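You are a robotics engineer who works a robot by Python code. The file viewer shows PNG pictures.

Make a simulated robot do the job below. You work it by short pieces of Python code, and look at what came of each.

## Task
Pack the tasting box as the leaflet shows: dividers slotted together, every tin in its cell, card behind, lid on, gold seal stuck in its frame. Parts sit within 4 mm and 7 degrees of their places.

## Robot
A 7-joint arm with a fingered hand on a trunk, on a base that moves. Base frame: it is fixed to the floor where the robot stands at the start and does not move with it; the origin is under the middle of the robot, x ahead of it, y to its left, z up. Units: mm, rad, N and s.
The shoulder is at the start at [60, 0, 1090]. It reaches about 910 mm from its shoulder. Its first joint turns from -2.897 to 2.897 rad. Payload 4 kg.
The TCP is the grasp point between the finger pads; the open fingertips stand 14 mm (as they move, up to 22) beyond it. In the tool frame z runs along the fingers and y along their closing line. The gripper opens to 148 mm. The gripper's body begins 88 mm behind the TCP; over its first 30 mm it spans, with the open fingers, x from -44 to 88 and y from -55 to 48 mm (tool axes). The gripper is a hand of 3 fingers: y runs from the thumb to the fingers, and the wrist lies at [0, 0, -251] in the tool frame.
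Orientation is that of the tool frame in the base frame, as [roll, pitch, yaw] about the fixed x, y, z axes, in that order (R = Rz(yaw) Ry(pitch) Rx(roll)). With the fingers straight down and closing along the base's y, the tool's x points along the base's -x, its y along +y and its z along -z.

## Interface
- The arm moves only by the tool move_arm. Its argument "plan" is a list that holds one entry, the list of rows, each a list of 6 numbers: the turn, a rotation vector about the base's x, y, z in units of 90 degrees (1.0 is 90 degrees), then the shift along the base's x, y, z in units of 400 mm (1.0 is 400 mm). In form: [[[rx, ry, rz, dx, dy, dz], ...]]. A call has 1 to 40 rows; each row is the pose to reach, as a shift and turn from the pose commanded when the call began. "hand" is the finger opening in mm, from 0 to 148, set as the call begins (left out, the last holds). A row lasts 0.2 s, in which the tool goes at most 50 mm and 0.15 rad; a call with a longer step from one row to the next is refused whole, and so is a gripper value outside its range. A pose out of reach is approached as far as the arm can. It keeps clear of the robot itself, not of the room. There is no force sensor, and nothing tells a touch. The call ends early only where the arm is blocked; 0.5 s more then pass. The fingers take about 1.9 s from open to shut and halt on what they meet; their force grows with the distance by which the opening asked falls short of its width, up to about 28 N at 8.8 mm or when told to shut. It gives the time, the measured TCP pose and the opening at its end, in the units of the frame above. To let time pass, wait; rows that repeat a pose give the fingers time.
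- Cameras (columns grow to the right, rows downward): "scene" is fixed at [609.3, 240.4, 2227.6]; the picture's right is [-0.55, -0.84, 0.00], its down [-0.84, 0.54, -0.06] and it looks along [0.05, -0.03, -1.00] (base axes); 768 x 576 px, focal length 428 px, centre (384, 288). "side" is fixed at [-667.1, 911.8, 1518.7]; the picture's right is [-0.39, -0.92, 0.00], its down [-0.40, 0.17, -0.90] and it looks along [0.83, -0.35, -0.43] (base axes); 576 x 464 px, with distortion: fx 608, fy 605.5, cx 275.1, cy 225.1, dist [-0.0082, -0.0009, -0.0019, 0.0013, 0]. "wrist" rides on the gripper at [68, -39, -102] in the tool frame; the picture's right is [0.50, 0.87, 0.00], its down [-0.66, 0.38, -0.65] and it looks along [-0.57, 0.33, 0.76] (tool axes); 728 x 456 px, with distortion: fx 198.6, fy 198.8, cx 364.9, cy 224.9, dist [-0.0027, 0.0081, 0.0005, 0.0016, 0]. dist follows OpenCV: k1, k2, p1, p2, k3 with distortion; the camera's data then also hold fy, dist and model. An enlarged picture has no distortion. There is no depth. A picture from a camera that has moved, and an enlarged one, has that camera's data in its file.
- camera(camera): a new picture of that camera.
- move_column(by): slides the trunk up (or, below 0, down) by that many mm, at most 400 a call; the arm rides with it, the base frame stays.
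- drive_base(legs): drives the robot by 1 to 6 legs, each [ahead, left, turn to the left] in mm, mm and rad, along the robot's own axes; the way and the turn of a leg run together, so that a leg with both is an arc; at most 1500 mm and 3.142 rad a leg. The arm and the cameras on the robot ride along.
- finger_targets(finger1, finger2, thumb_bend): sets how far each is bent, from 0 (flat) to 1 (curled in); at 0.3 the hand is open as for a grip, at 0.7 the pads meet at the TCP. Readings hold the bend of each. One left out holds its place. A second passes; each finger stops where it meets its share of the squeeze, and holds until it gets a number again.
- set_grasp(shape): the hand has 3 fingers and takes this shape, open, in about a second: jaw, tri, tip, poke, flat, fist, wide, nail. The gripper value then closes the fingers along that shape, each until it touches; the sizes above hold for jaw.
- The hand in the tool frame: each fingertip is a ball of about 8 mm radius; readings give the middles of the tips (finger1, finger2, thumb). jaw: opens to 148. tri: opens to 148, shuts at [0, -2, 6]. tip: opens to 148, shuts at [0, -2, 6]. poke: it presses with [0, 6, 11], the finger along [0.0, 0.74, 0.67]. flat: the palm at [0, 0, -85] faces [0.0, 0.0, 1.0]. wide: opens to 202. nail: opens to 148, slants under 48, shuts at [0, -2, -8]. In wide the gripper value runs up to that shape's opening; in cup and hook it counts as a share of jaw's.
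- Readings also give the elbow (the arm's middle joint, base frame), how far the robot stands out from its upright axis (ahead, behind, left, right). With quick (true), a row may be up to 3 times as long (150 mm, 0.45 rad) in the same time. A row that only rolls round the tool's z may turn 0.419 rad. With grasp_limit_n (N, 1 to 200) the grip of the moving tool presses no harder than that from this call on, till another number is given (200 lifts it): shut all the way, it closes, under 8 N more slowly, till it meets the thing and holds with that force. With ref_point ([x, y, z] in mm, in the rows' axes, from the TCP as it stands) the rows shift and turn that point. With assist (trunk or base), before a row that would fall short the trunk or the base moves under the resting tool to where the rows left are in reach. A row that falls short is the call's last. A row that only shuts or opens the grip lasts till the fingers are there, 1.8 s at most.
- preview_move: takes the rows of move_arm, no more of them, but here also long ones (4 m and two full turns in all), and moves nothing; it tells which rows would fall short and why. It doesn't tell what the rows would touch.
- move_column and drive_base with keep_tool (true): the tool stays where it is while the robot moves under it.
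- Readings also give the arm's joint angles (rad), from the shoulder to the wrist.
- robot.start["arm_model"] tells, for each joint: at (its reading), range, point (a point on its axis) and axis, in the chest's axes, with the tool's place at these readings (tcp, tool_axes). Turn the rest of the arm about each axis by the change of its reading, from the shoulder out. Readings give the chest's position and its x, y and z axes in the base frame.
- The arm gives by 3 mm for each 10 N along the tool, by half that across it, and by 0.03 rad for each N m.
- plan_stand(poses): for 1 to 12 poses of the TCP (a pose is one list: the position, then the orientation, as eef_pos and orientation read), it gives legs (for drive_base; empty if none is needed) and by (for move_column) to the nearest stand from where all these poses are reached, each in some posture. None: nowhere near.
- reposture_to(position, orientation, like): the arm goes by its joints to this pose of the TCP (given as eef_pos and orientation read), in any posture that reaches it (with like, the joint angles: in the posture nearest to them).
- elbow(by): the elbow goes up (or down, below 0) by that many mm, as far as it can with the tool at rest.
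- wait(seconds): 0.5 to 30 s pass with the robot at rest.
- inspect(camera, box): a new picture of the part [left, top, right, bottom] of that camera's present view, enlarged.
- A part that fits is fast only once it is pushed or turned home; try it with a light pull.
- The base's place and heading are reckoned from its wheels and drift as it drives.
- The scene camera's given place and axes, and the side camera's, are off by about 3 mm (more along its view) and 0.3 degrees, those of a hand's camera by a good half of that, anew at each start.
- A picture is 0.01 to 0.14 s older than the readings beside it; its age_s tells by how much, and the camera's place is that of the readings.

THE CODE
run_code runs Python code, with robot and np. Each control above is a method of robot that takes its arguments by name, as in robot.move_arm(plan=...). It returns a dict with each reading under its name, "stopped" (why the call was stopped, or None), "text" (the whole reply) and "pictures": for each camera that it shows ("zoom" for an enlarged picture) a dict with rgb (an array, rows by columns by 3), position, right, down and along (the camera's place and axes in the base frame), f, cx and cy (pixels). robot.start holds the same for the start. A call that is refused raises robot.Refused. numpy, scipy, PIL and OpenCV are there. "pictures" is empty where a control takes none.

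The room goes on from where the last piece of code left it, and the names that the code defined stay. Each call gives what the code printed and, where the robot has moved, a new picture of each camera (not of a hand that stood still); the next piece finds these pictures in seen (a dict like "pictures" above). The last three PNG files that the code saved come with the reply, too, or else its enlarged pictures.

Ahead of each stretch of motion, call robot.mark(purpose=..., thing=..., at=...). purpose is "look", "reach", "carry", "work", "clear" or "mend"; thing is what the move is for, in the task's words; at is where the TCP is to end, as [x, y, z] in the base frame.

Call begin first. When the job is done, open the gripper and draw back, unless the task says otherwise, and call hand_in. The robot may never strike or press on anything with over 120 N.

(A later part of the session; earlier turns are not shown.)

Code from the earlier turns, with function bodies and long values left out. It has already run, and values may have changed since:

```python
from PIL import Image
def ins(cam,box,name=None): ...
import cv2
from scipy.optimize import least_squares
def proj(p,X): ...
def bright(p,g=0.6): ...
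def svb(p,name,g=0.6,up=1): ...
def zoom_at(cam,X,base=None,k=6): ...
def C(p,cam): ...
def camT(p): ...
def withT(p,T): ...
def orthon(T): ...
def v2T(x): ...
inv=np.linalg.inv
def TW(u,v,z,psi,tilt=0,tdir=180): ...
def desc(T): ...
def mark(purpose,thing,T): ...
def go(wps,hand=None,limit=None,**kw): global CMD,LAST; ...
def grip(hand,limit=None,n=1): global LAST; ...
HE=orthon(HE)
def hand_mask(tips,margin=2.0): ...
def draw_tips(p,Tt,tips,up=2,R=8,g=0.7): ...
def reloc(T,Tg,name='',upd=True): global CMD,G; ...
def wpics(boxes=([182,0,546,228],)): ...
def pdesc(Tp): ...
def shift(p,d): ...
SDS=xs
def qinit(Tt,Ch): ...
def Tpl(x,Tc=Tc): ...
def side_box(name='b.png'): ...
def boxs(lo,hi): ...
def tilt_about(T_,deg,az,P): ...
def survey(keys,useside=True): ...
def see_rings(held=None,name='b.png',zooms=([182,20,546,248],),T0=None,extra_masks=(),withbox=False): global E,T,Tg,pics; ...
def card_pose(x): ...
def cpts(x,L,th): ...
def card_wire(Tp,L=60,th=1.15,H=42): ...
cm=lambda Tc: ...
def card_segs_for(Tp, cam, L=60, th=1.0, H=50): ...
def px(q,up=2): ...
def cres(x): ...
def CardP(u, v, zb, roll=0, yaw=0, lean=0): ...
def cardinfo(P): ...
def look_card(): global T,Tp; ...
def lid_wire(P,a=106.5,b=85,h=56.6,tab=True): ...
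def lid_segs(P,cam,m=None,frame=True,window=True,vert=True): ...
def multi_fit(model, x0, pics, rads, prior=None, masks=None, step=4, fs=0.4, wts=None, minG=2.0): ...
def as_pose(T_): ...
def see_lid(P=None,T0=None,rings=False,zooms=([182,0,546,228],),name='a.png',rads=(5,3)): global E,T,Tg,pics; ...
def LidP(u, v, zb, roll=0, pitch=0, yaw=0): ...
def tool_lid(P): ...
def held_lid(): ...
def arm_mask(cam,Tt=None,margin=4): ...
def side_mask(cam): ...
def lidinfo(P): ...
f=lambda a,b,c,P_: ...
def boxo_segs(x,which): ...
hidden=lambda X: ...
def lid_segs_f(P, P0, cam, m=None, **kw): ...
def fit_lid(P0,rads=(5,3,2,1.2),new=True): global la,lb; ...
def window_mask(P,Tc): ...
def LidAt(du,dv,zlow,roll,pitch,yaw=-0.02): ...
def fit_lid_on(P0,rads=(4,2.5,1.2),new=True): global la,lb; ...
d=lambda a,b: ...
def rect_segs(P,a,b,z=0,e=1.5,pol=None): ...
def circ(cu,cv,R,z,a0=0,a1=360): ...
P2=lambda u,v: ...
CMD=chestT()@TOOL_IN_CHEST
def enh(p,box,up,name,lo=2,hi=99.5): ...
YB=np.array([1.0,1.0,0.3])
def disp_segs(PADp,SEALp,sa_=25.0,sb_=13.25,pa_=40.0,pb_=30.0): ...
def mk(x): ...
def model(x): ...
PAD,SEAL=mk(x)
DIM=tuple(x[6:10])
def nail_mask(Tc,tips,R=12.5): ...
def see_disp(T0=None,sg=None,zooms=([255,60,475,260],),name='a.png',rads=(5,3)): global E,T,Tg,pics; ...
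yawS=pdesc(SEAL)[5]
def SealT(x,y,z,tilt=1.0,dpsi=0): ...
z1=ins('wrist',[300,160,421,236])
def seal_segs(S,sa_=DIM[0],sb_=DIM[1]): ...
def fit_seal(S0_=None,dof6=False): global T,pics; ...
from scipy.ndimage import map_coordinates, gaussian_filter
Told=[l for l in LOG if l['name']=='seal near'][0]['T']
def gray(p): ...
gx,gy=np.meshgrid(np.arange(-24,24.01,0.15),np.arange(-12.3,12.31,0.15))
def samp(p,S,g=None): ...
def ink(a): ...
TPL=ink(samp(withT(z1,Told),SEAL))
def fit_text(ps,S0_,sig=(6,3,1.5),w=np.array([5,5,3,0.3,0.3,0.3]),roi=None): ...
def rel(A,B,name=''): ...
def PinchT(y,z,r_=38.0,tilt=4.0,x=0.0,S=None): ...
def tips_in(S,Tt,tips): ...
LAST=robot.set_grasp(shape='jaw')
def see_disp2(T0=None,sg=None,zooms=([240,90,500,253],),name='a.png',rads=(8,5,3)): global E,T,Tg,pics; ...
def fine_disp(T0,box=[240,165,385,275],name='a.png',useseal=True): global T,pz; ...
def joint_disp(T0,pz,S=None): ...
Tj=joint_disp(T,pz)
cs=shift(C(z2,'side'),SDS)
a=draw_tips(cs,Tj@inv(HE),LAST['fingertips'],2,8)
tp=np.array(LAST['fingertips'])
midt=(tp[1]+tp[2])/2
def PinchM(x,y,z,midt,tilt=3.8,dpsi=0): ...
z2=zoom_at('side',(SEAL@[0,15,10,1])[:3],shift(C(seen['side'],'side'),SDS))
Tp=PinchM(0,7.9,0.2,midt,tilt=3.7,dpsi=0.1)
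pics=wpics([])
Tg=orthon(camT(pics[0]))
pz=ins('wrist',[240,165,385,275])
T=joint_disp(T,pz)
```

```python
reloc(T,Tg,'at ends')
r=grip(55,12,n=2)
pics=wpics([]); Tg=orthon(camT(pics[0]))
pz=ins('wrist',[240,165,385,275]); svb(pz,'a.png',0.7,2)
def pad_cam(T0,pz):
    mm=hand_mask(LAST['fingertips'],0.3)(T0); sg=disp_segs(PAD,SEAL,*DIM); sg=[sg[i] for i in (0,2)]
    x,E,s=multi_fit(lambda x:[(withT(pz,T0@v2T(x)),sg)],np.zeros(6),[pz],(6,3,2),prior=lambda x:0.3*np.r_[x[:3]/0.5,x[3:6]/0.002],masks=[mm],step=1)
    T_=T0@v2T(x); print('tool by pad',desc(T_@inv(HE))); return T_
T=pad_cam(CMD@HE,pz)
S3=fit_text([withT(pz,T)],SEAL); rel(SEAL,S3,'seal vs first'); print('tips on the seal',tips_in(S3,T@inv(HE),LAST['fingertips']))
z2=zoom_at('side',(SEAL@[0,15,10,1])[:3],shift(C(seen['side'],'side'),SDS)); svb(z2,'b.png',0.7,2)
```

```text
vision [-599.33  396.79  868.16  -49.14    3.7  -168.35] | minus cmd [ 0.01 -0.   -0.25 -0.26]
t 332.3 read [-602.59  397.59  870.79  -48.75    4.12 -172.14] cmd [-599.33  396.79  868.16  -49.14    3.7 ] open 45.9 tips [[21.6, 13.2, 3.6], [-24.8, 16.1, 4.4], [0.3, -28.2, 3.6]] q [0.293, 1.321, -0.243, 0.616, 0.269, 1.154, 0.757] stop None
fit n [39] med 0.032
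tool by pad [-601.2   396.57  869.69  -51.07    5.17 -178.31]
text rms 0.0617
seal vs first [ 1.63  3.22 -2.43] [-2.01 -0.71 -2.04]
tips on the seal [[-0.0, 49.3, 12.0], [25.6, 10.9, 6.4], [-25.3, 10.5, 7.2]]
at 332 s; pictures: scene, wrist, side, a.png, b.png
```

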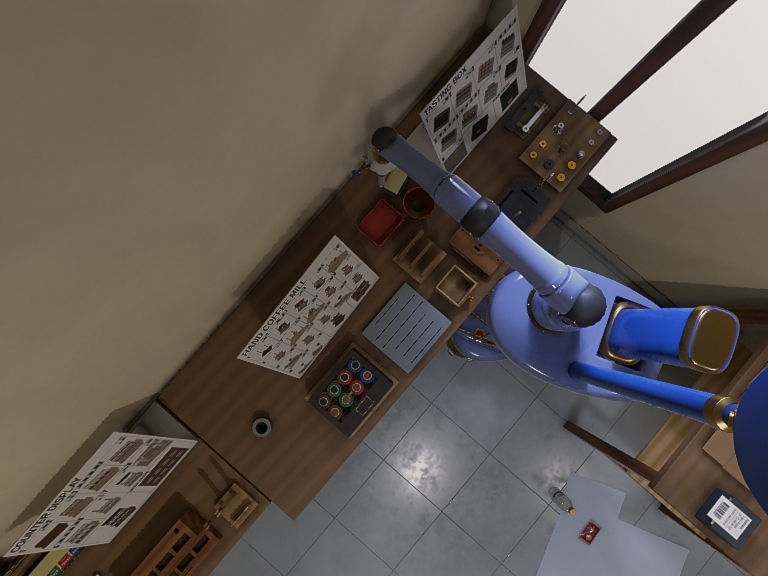

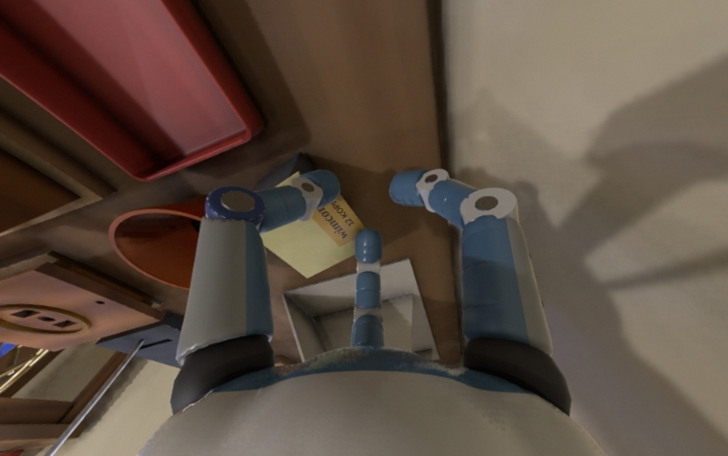

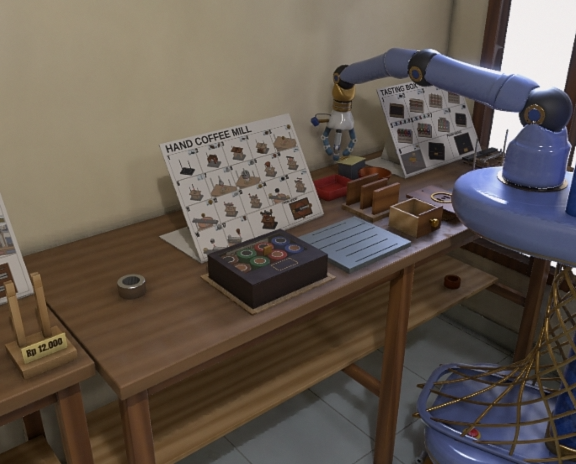

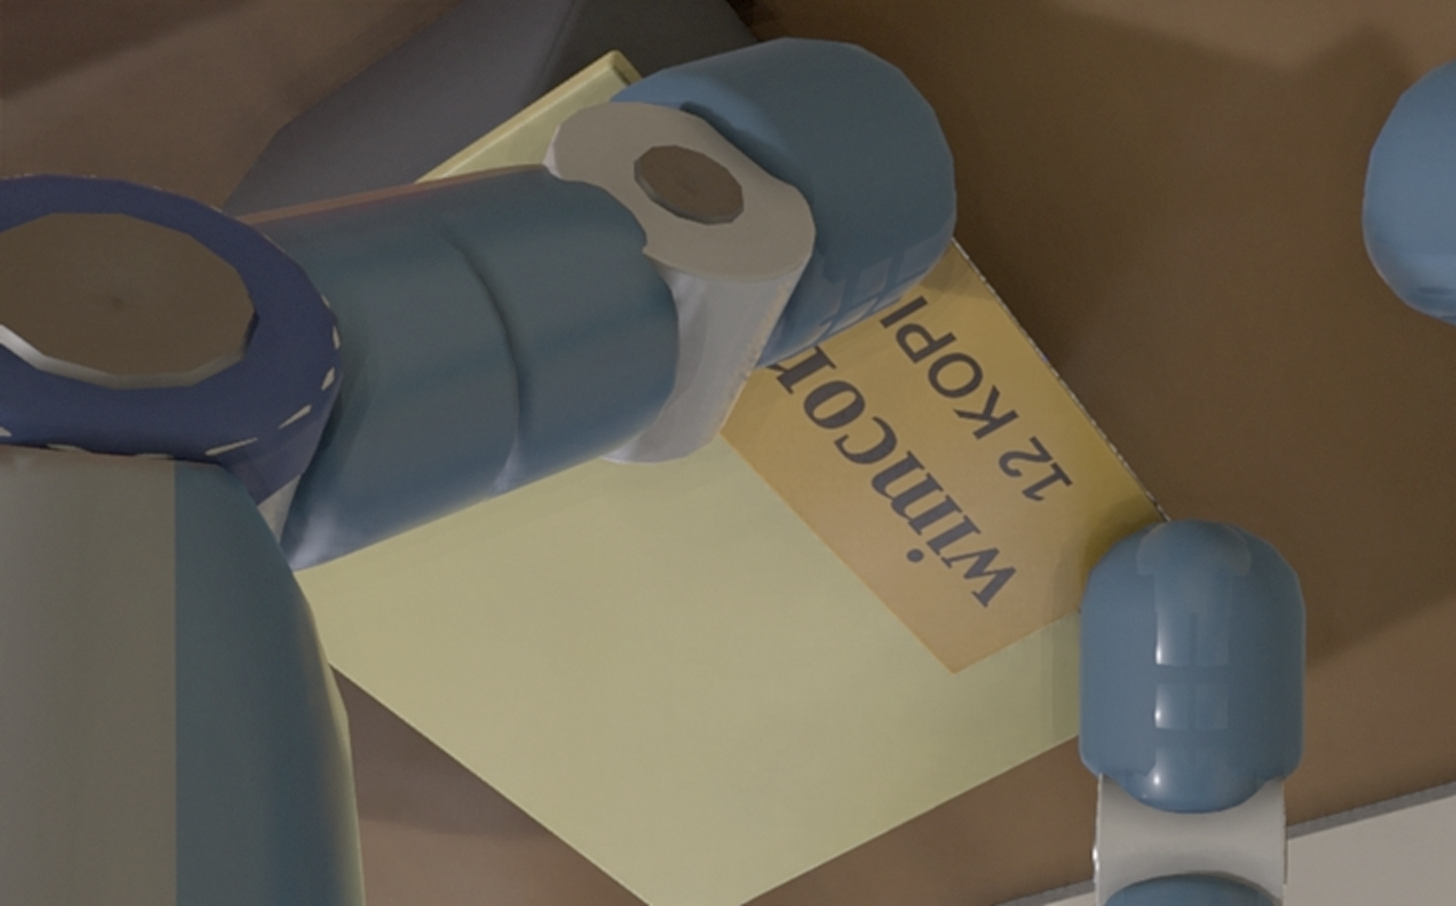

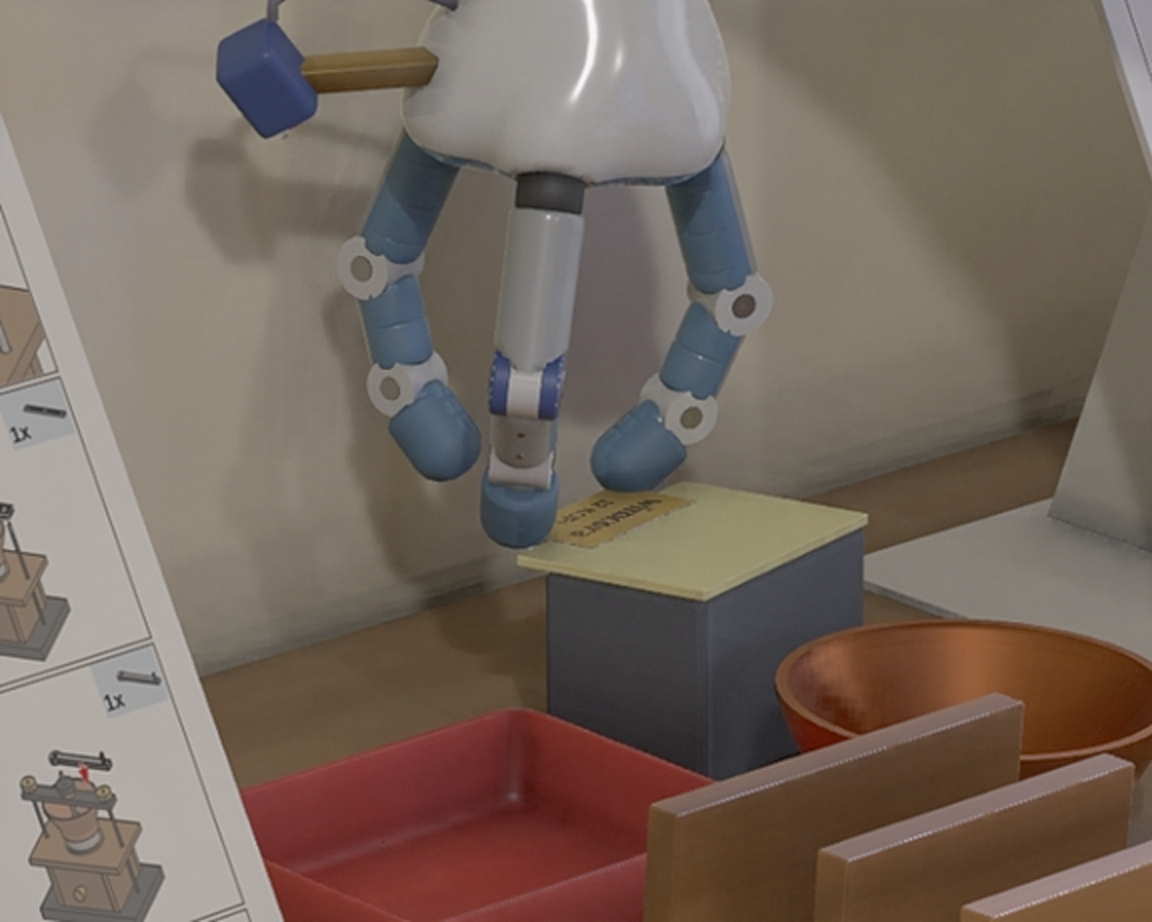

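```python
def pad_all(P):
    f=lambda x,y:(P@[x,y,0,1])[:3]; ex,ey=P[:3,0],P[:3,1]; pa_,pb_=DIM[2]-0.3,DIM[3]-0.2
    return [(f(-pa_+2,-pb_),f(pa_-2,-pb_),(ey,YB)),(f(pa_,-pb_+2),f(pa_,pb_-2),(-ex,YB)),(f(-pa_,-pb_+2),f(-pa_,pb_-2),(ex,YB))]
Tc=CMD@HE
# seal relative to the pad, from the wrist picture alone
roi=(gx>-5)&(gx<21)&(np.abs(gy)<10)
S3=fit_text([withT(pz,Tc)],SEAL@v2T(np.r_[0,2.5,0,0,0,0]),roi=roi); rel(SEAL,S3,'seal vs first (camera at command)')
P0=S3@inv(SEAL)@PAD; mm=hand_mask(LAST['fingertips'],0.3)(Tc)
a=cv2.resize(bright(pz,0.7),None,fx=2,fy=2,interpolation=cv2.INTER_CUBIC); c=withT(pz,Tc)
for s_ in disp_segs(P0,S3,*DIM):
    q=proj(c,np.array(s_[:2])); cv2.line(a,*[tuple(np.round(((x+0.5)*2-0.5)*16).astype(int)) for x in q],(255,0,0),1,cv2.LINE_AA,4)
Image.fromarray(a).save('a.png')
print('tips on the seal',tips_in(S3,CMD,LAST['fingertips']))
cs=shift(C(z2,'side'),SDS); a=draw_tips(cs,CMD,LAST['fingertips'],2,8)
for s_ in disp_segs(PAD,SEAL,*DIM):
    q=proj(cs,np.array(s_[:2])); cv2.line(a,*[tuple(np.round(((x+0.5)*2-0.5)*16).astype(int)) for x in q],(255,0,0),1,cv2.LINE_AA,4)
Image.fromarray(a[300:800,300:950]).resize((1300,1000)).save('b.png')
print(LAST['text'])
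```

```text
text rms 0.0144
seal vs first (camera at command) [ 0.5   3.53 -3.33] [-3.45  0.06 -0.06]
tips on the seal [[-0.0, 49.2, 12.0], [25.6, 10.9, 6.4], [-25.3, 10.4, 7.1]]
time: 332.3
eef_pos: [995.0, -42.9, 871.0]
orientation: [3.102, -0.06, 0.953]
opening: 45.9
shape: jaw
bend: [0.61, 0.59, 0.58]
fingertips: [[21.6, 13.2, 3.6], [-24.8, 16.1, 4.4], [0.3, -28.2, 3.6]]
joint angles: [0.293, 1.321, -0.243, 0.616, 0.269, 1.154, 0.757]
elbow: [668.0, -103.1, 1198.2]
joints allow a turn about the tool's z of: [2.443, -4.014]
trunk travel left (down, up): [-585.0, 5.0]
robot x, y, heading: [293.0, -225.3, 0.585]
stands out: [751.0, 334.0, 337.0, 297.0]
chest position: [292.3, -223.5, 1149.8]
chest axes: [[0.8338, 0.552, 0.0002], [-0.552, 0.8338, -0.0001], [-0.0003, 0.0, 1.0]]
at 332 s; pictures: a.png, b.png
```

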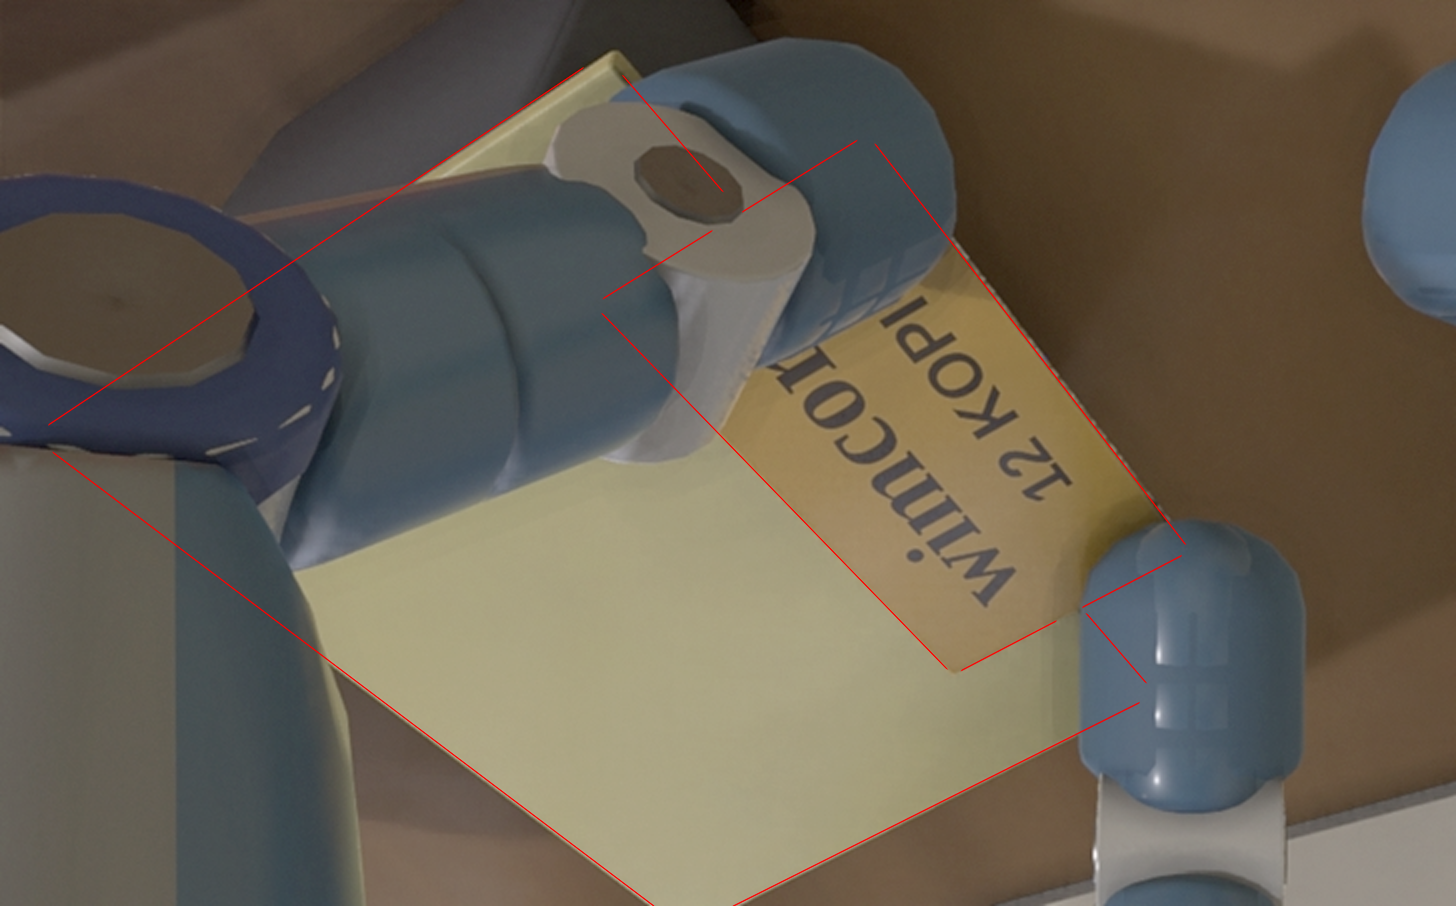

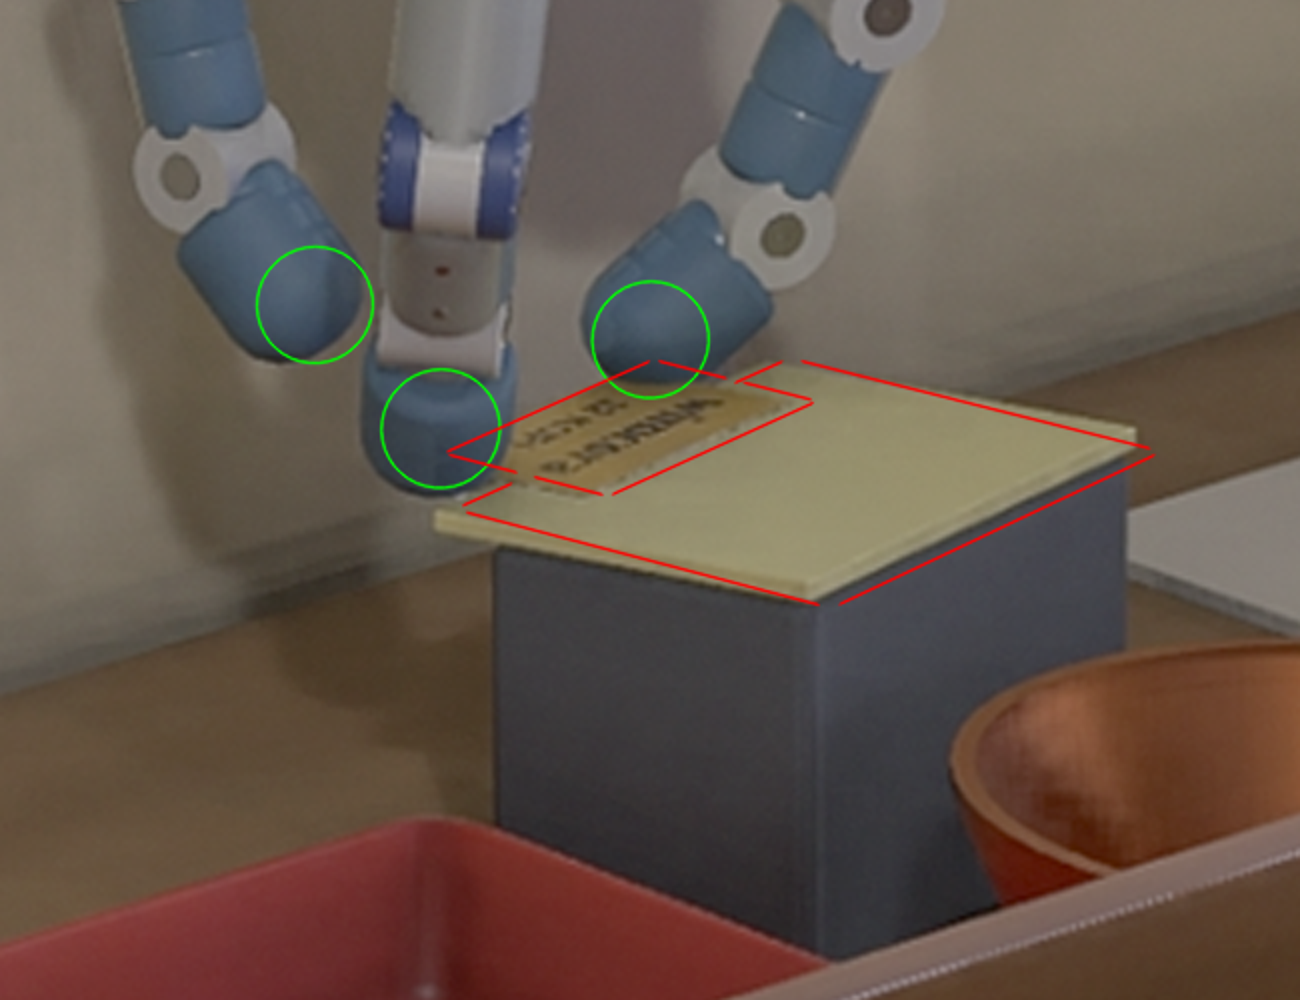

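```python
pz_old=pz
r=robot.wait(seconds=2); print(r['opening'],r['fingertips'],r['eef_pos'])
pz=ins('wrist',[240,165,385,275])
S4=fit_text([withT(pz,Tc)],S3,roi=roi,sig=(3,1.5)); rel(S3,S4,'seal moved by')
g0=cv2.cvtColor(pz_old['rgb'],cv2.COLOR_RGB2GRAY); g1=cv2.cvtColor(pz['rgb'],cv2.COLOR_RGB2GRAY)
for nm,(x0,y0,x1,y1) in dict(thumb=(260,10,490,150),f2=(530,255,660,450),f1=(660,20,728,170)).items():
    wm=np.eye(2,3,dtype=np.float32); cc,wm=cv2.findTransformECC(g0[y0:y1,x0:x1],g1[y0:y1,x0:x1],wm,cv2.MOTION_TRANSLATION); print(nm,wm[:,2].round(2),round(cc,3))
svb(pz,'a.png',0.7,2)
```

```text
47.1 [[27.0, 15.2, 6.0], [-24.5, 14.6, 5.3], [0.3, -28.2, 3.6]] [995.2, -43.1, 871.3]
text rms 0.0148
seal moved by [-0.38 -0.4  -0.35] [ 0.14  0.1  -0.17]
thumb [-3.41 -1.96] 0.995
f2 [-2.66 -1.39] 0.996
f1 [ 33.01 -21.7 ] 0.856
at 334 s; pictures: scene, wrist, side, a.png
```

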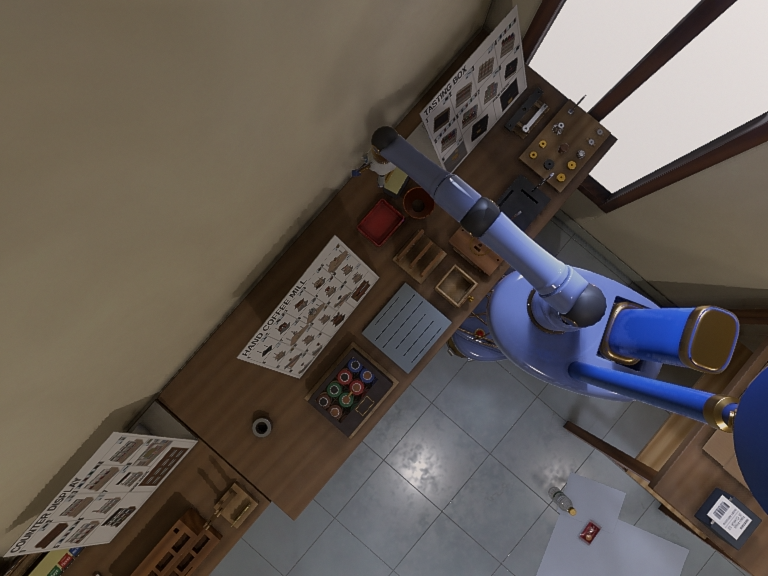

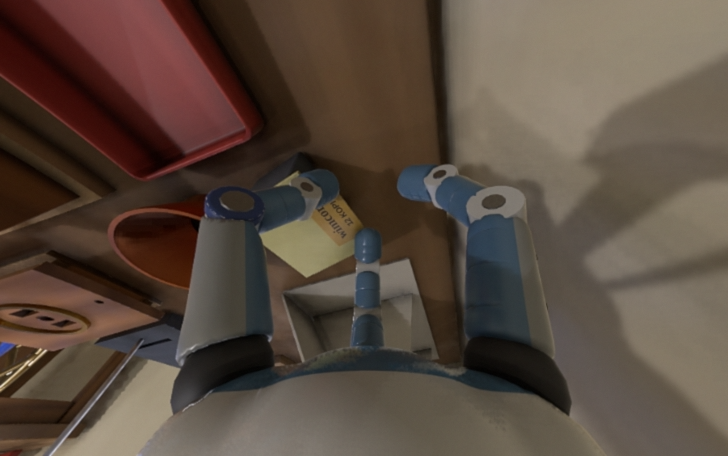

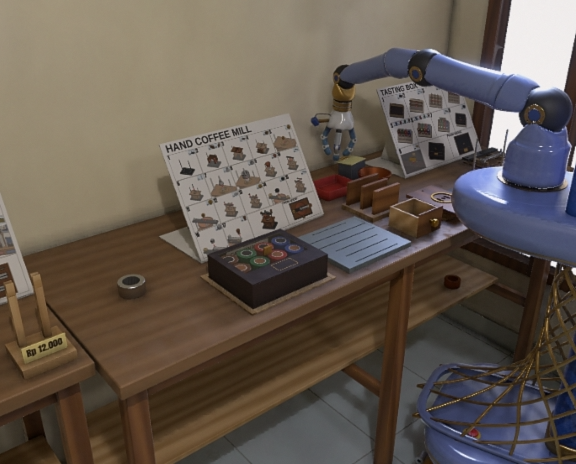

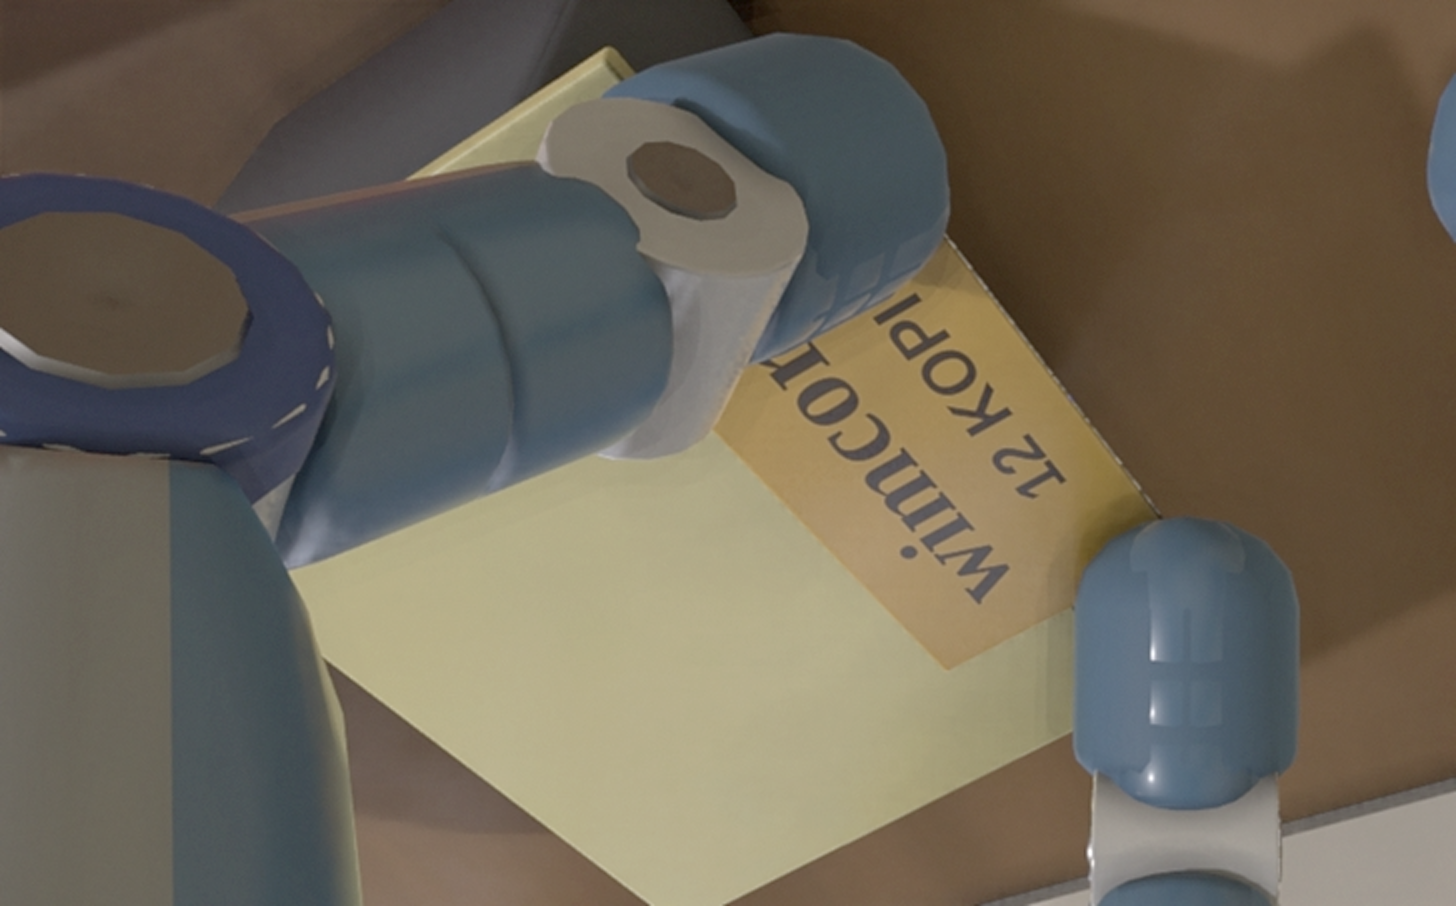

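```python
mark('mend','gold seal',CMD)
def sh_seal(T_,d): 
    T2=T_.copy(); T2[:3,3]+=SEAL[:3,:3]@np.array(d,float); return T2
Tp=sh_seal(CMD,[0,-3,5])
mark('mend','gold seal',Tp)
r=go([(Tp,1.5)])
def look_seal(S0_,box=[240,165,385,275],roi=roi):
    global pz,z2
    Tc=CMD@HE; pz=ins('wrist',box)
    S=fit_text([withT(pz,Tc)],S0_,roi=roi); rel(SEAL,S,'seal vs first (camera at command)'); print('tips on the seal',tips_in(S,CMD,LAST['fingertips']))
    a=cv2.resize(bright(pz,0.7),None,fx=2,fy=2,interpolation=cv2.INTER_CUBIC); c=withT(pz,Tc)
    for s_ in disp_segs(PAD,S,*DIM):
        q=proj(c,np.array(s_[:2])); cv2.line(a,*[tuple(np.round(((x+0.5)*2-0.5)*16).astype(int)) for x in q],(255,0,0),1,cv2.LINE_AA,4)
    Image.fromarray(a).save('a.png')
    z2=zoom_at('side',(SEAL@[0,15,10,1])[:3],shift(C(seen['side'],'side'),SDS)); svb(z2,'b.png',0.7,2); return S
S5=look_seal(SEAL@v2T(np.r_[0,0.5,-0.5,0,0,0]))
```

```text
t 335.5 read [-602.46  394.43  873.09  -48.76    4.14 -173.9 ] cmd [-599.9   393.84  873.16  -49.14    3.7 ] open 56.5 tips [[30.0, 18.3, 5.8], [-30.4, 17.5, 6.0], [0.1, -35.7, 5.1]] q [0.288, 1.295, -0.244, 0.661, 0.267, 1.134, 0.75] stop None
text rms 0.011
seal vs first (camera at command) [ 2.62 -1.43 -0.47] [ 0.08  0.16 -2.28]
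tips on the seal [[-4.3, 61.7, 9.5], [27.1, 10.2, 6.0], [-34.1, 7.7, 6.8]]
at 335 s; pictures: scene, wrist, side, a.png, b.png
```

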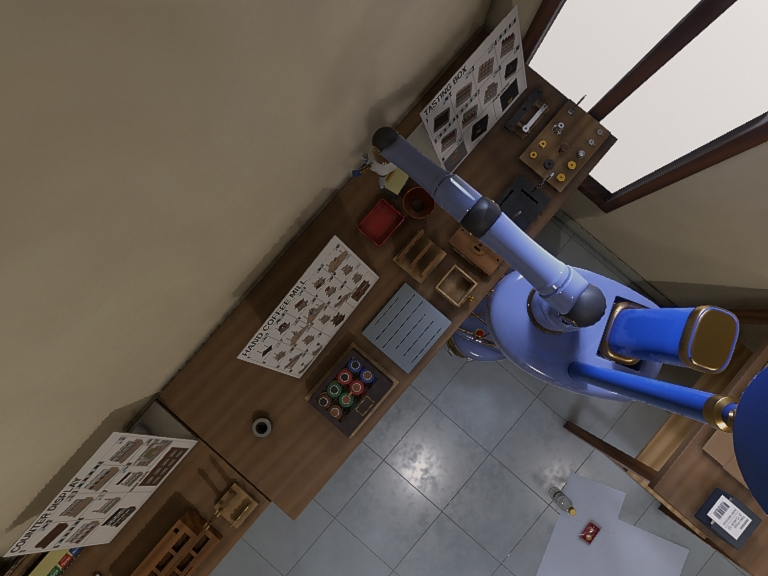

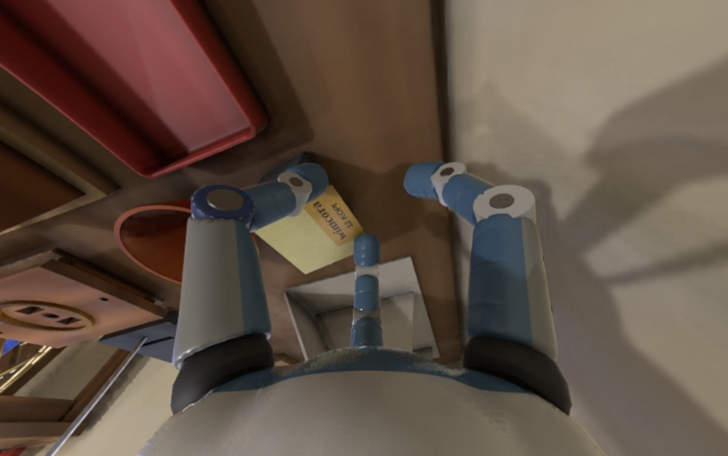

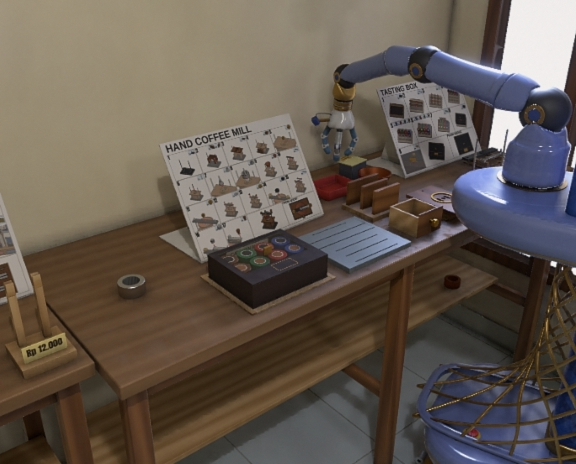

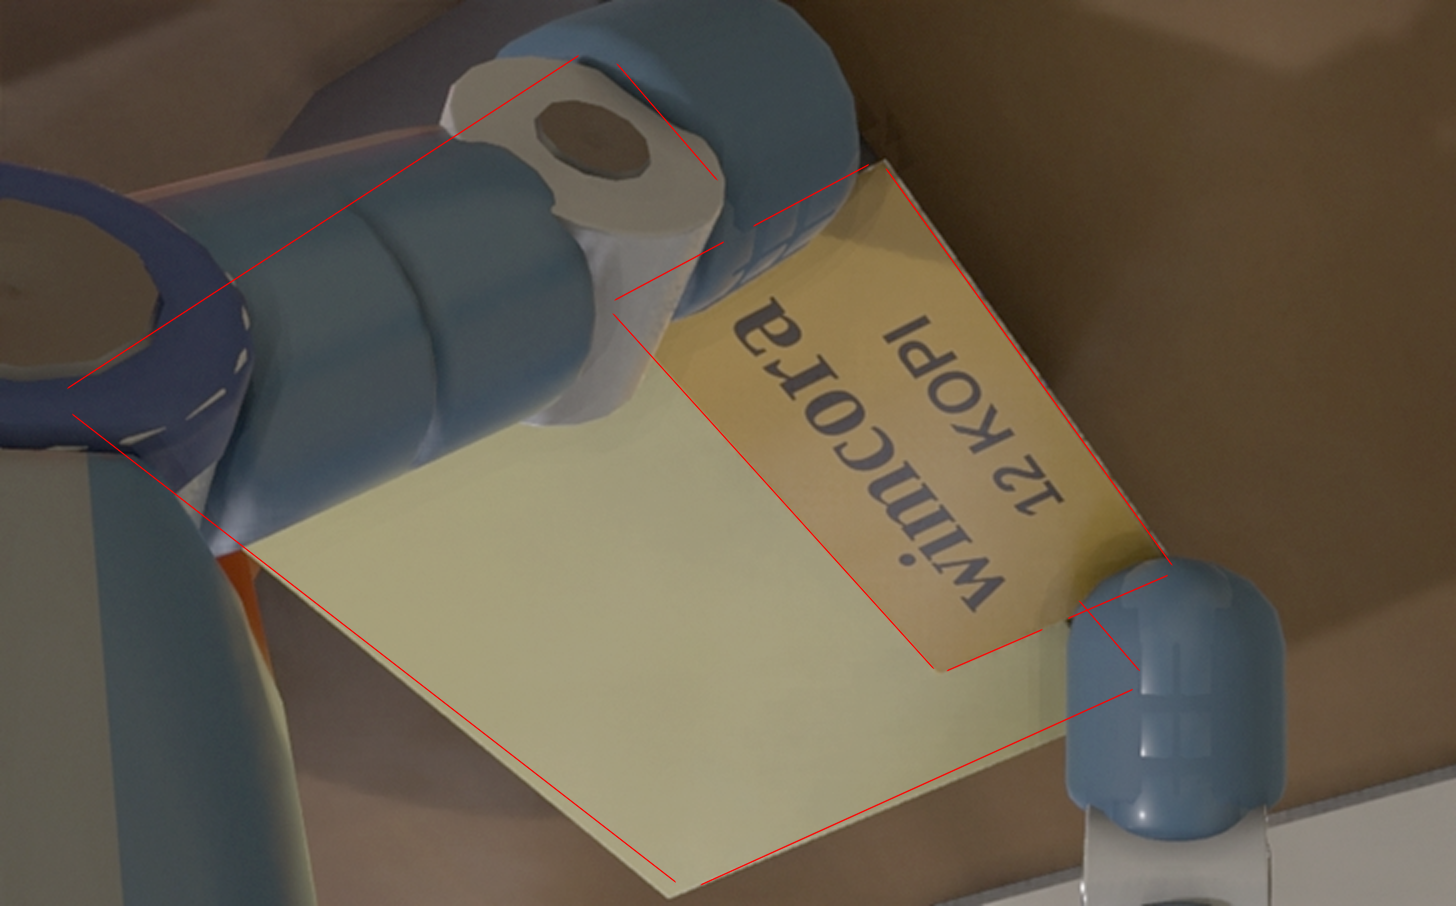

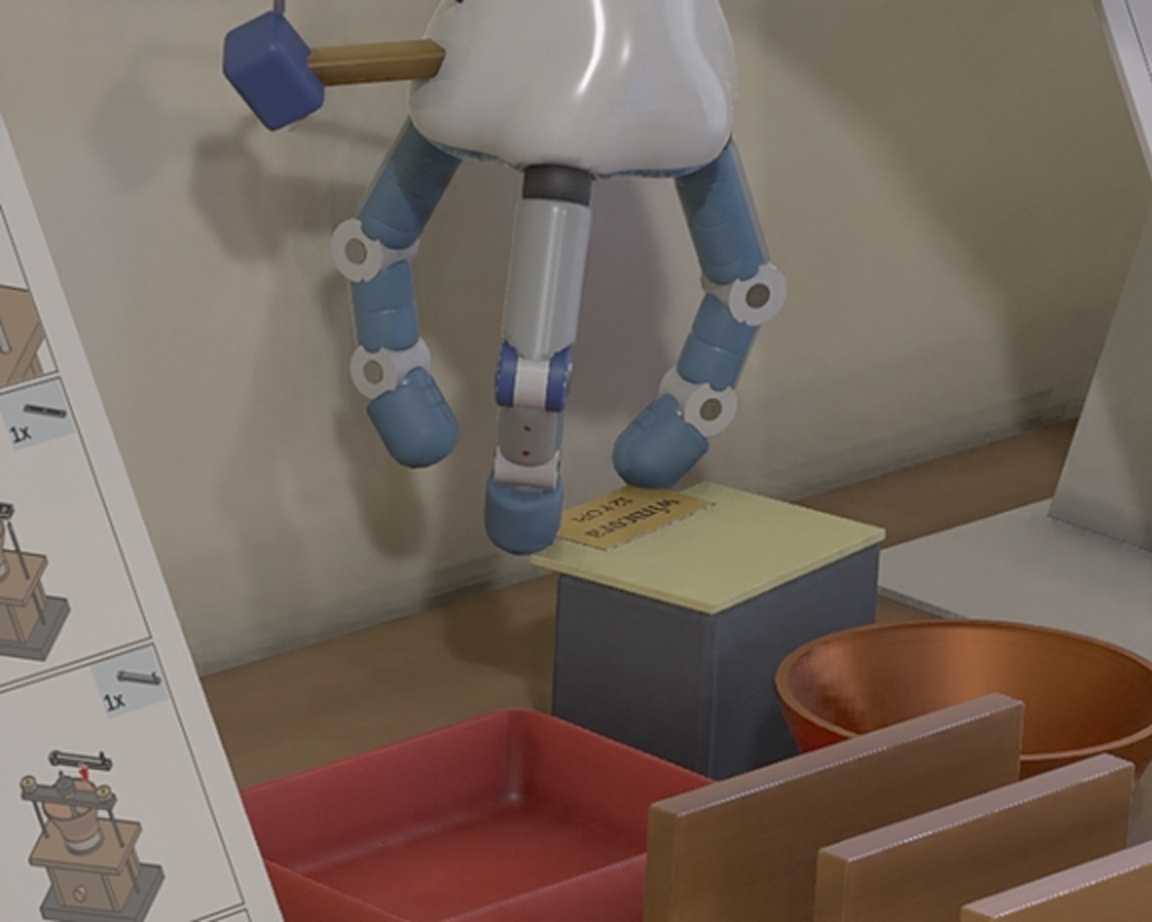

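```python
SEAL0,PAD0,yawS0=SEAL.copy(),PAD.copy(),yawS
D=inv(SEAL0)@S5; Dp=v2T(np.r_[D[0,3]-0.3,D[1,3]+0.3,0,0,0,np.arctan2(D[1,0],D[0,0])])
SEAL=SEAL0@Dp; PAD=SEAL@inv(SEAL0)@PAD0; yawS=yawS0+np.degrees(np.arctan2(D[1,0],D[0,0])); print(pdesc(SEAL),yawS)
pics=wpics([]); Tg=orthon(camT(pics[0]))
T=joint_disp(CMD@HE,pz); T=joint_disp(T,pz); print(desc(CMD))
# side face of the seal, in the earlier close picture
c=withT(z1,Told); rows=[]
for zz in np.arange(0.6,-2.0,-0.1):
    X=np.array([(SEAL0@[-DIM[0],y_,zz,1])[:3] for y_ in np.linspace(4,12,40)]); q=proj(c,X)
    rows.append((round(zz,1),np.array([map_coordinates(z1['rgb'][...,k].astype(float),[q[:,1],q[:,0]],order=1).mean() for k in range(3)]).round()))
for r_ in rows: print(r_)
```

```text
[-607.31  368.73  860.5     0.      0.      8.74] 8.74079929031251
fit n [132] med 0.077
edge res 0.28 tool [-599.53  394.06  873.73  -49.14    3.83 -168.86] tips [[-4.3, 61.7, 9.8], [27.1, 10.2, 6.1], [-34.1, 7.7, 7.0]]
fit n [133] med 0.076
edge res 0.28 tool [-599.53  394.06  873.73  -49.14    3.83 -168.86] tips [[-4.3, 61.7, 9.8], [27.1, 10.2, 6.1], [-34.1, 7.7, 7.0]]
[-599.9   393.84  873.16  -49.14    3.7  -168.35]
(np.float64(0.6), array([99., 85., 73.]))
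(np.float64(0.5), array([82., 67., 55.]))
(np.float64(0.4), array([75., 59., 45.]))
(np.float64(0.3), array([69., 52., 36.]))
(np.float64(0.2), array([70., 52., 35.]))
(np.float64(0.1), array([71., 52., 34.]))
(np.float64(0.0), array([72., 53., 34.]))
(np.float64(-0.1), array([73., 53., 34.]))
(np.float64(-0.2), array([73., 53., 34.]))
(np.float64(-0.3), array([73., 53., 34.]))
(np.float64(-0.4), array([73., 53., 34.]))
(np.float64(-0.5), array([73., 53., 34.]))
(np.float64(-0.6), array([73., 53., 34.]))
(np.float64(-0.7), array([73., 53., 34.]))
(np.float64(-0.8), array([74., 54., 34.]))
(np.float64(-0.9), array([74., 54., 34.]))
(np.float64(-1.0), array([74., 54., 34.]))
(np.float64(-1.1), array([74., 54., 34.]))
(np.float64(-1.2), array([74., 54., 34.]))
(np.float64(-1.3), array([74., 54., 34.]))
(np.float64(-1.4), array([74., 54., 34.]))
(np.float64(-1.5), array([74., 54., 34.]))
(np.float64(-1.6), array([74., 54., 34.]))
(np.float64(-1.7), array([74., 54., 34.]))
(np.float64(-1.8), array([75., 54., 35.]))
(np.float64(-1.9), array([75., 55., 35.]))
at 335 s; pictures: none, as the robot has not moved
```

```python
reloc(T,Tg,'off the ends')
def midr(r_): return np.array([-0.433*r_,-0.25*r_,5.9])
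m65=midr(40.5)
Ta=sh_seal(CMD,[0.8,0.3,3.0]); Tb=PinchM(0.2,10.0,8.0,m65,3.7,0); Tp=PinchM(0.2,9.8,-0.8,m65,3.7,0)
mark('mend','gold seal',Tp)
r=go([(Ta,4),(Tb,4),(Tp,4)],hand=65,limit=3,blend=[1.5,2.5])
pics=wpics([]); Tg=orthon(camT(pics[0]))
S6=look_seal(SEAL,roi=(np.abs(gx)<21)&(np.abs(gy)<10))
T=joint_disp(CMD@HE,pz); print(desc(CMD))
```

```text
vision [-599.53  394.06  873.73  -49.14    3.83 -168.86] | minus cmd [ 0.37  0.22  0.57 -0.  ]
t 337.2 read [-606.91  396.83  866.1   -51.11    4.31 -179.37] cmd [-603.    398.04  866.89  -51.26    3.7 ] open 64.5 tips [[34.9, 20.0, 5.7], [-34.7, 20.2, 6.0], [0.1, -39.6, 5.2]] q [0.291, 1.325, -0.253, 0.621, 0.269, 1.14, 0.794] stop None
text rms 0.0098
seal vs first (camera at command) [-0.3   0.8   0.76] [0.06 0.51 0.14]
tips on the seal [[0.5, 69.3, 2.5], [35.4, 9.2, -1.3], [-33.8, 9.6, -1.1]]
fit n [113] med 0.069
edge res 0.34 tool [-603.4   397.33  866.33  -51.39    3.92 -177.5 ] tips [[0.5, 69.4, 2.9], [35.3, 9.3, -1.3], [-33.9, 9.6, -1.0]]
[-603.    398.04  866.89  -51.26    3.7  -171.26]
at 337 s; pictures: scene, wrist, side, a.png, b.png
```

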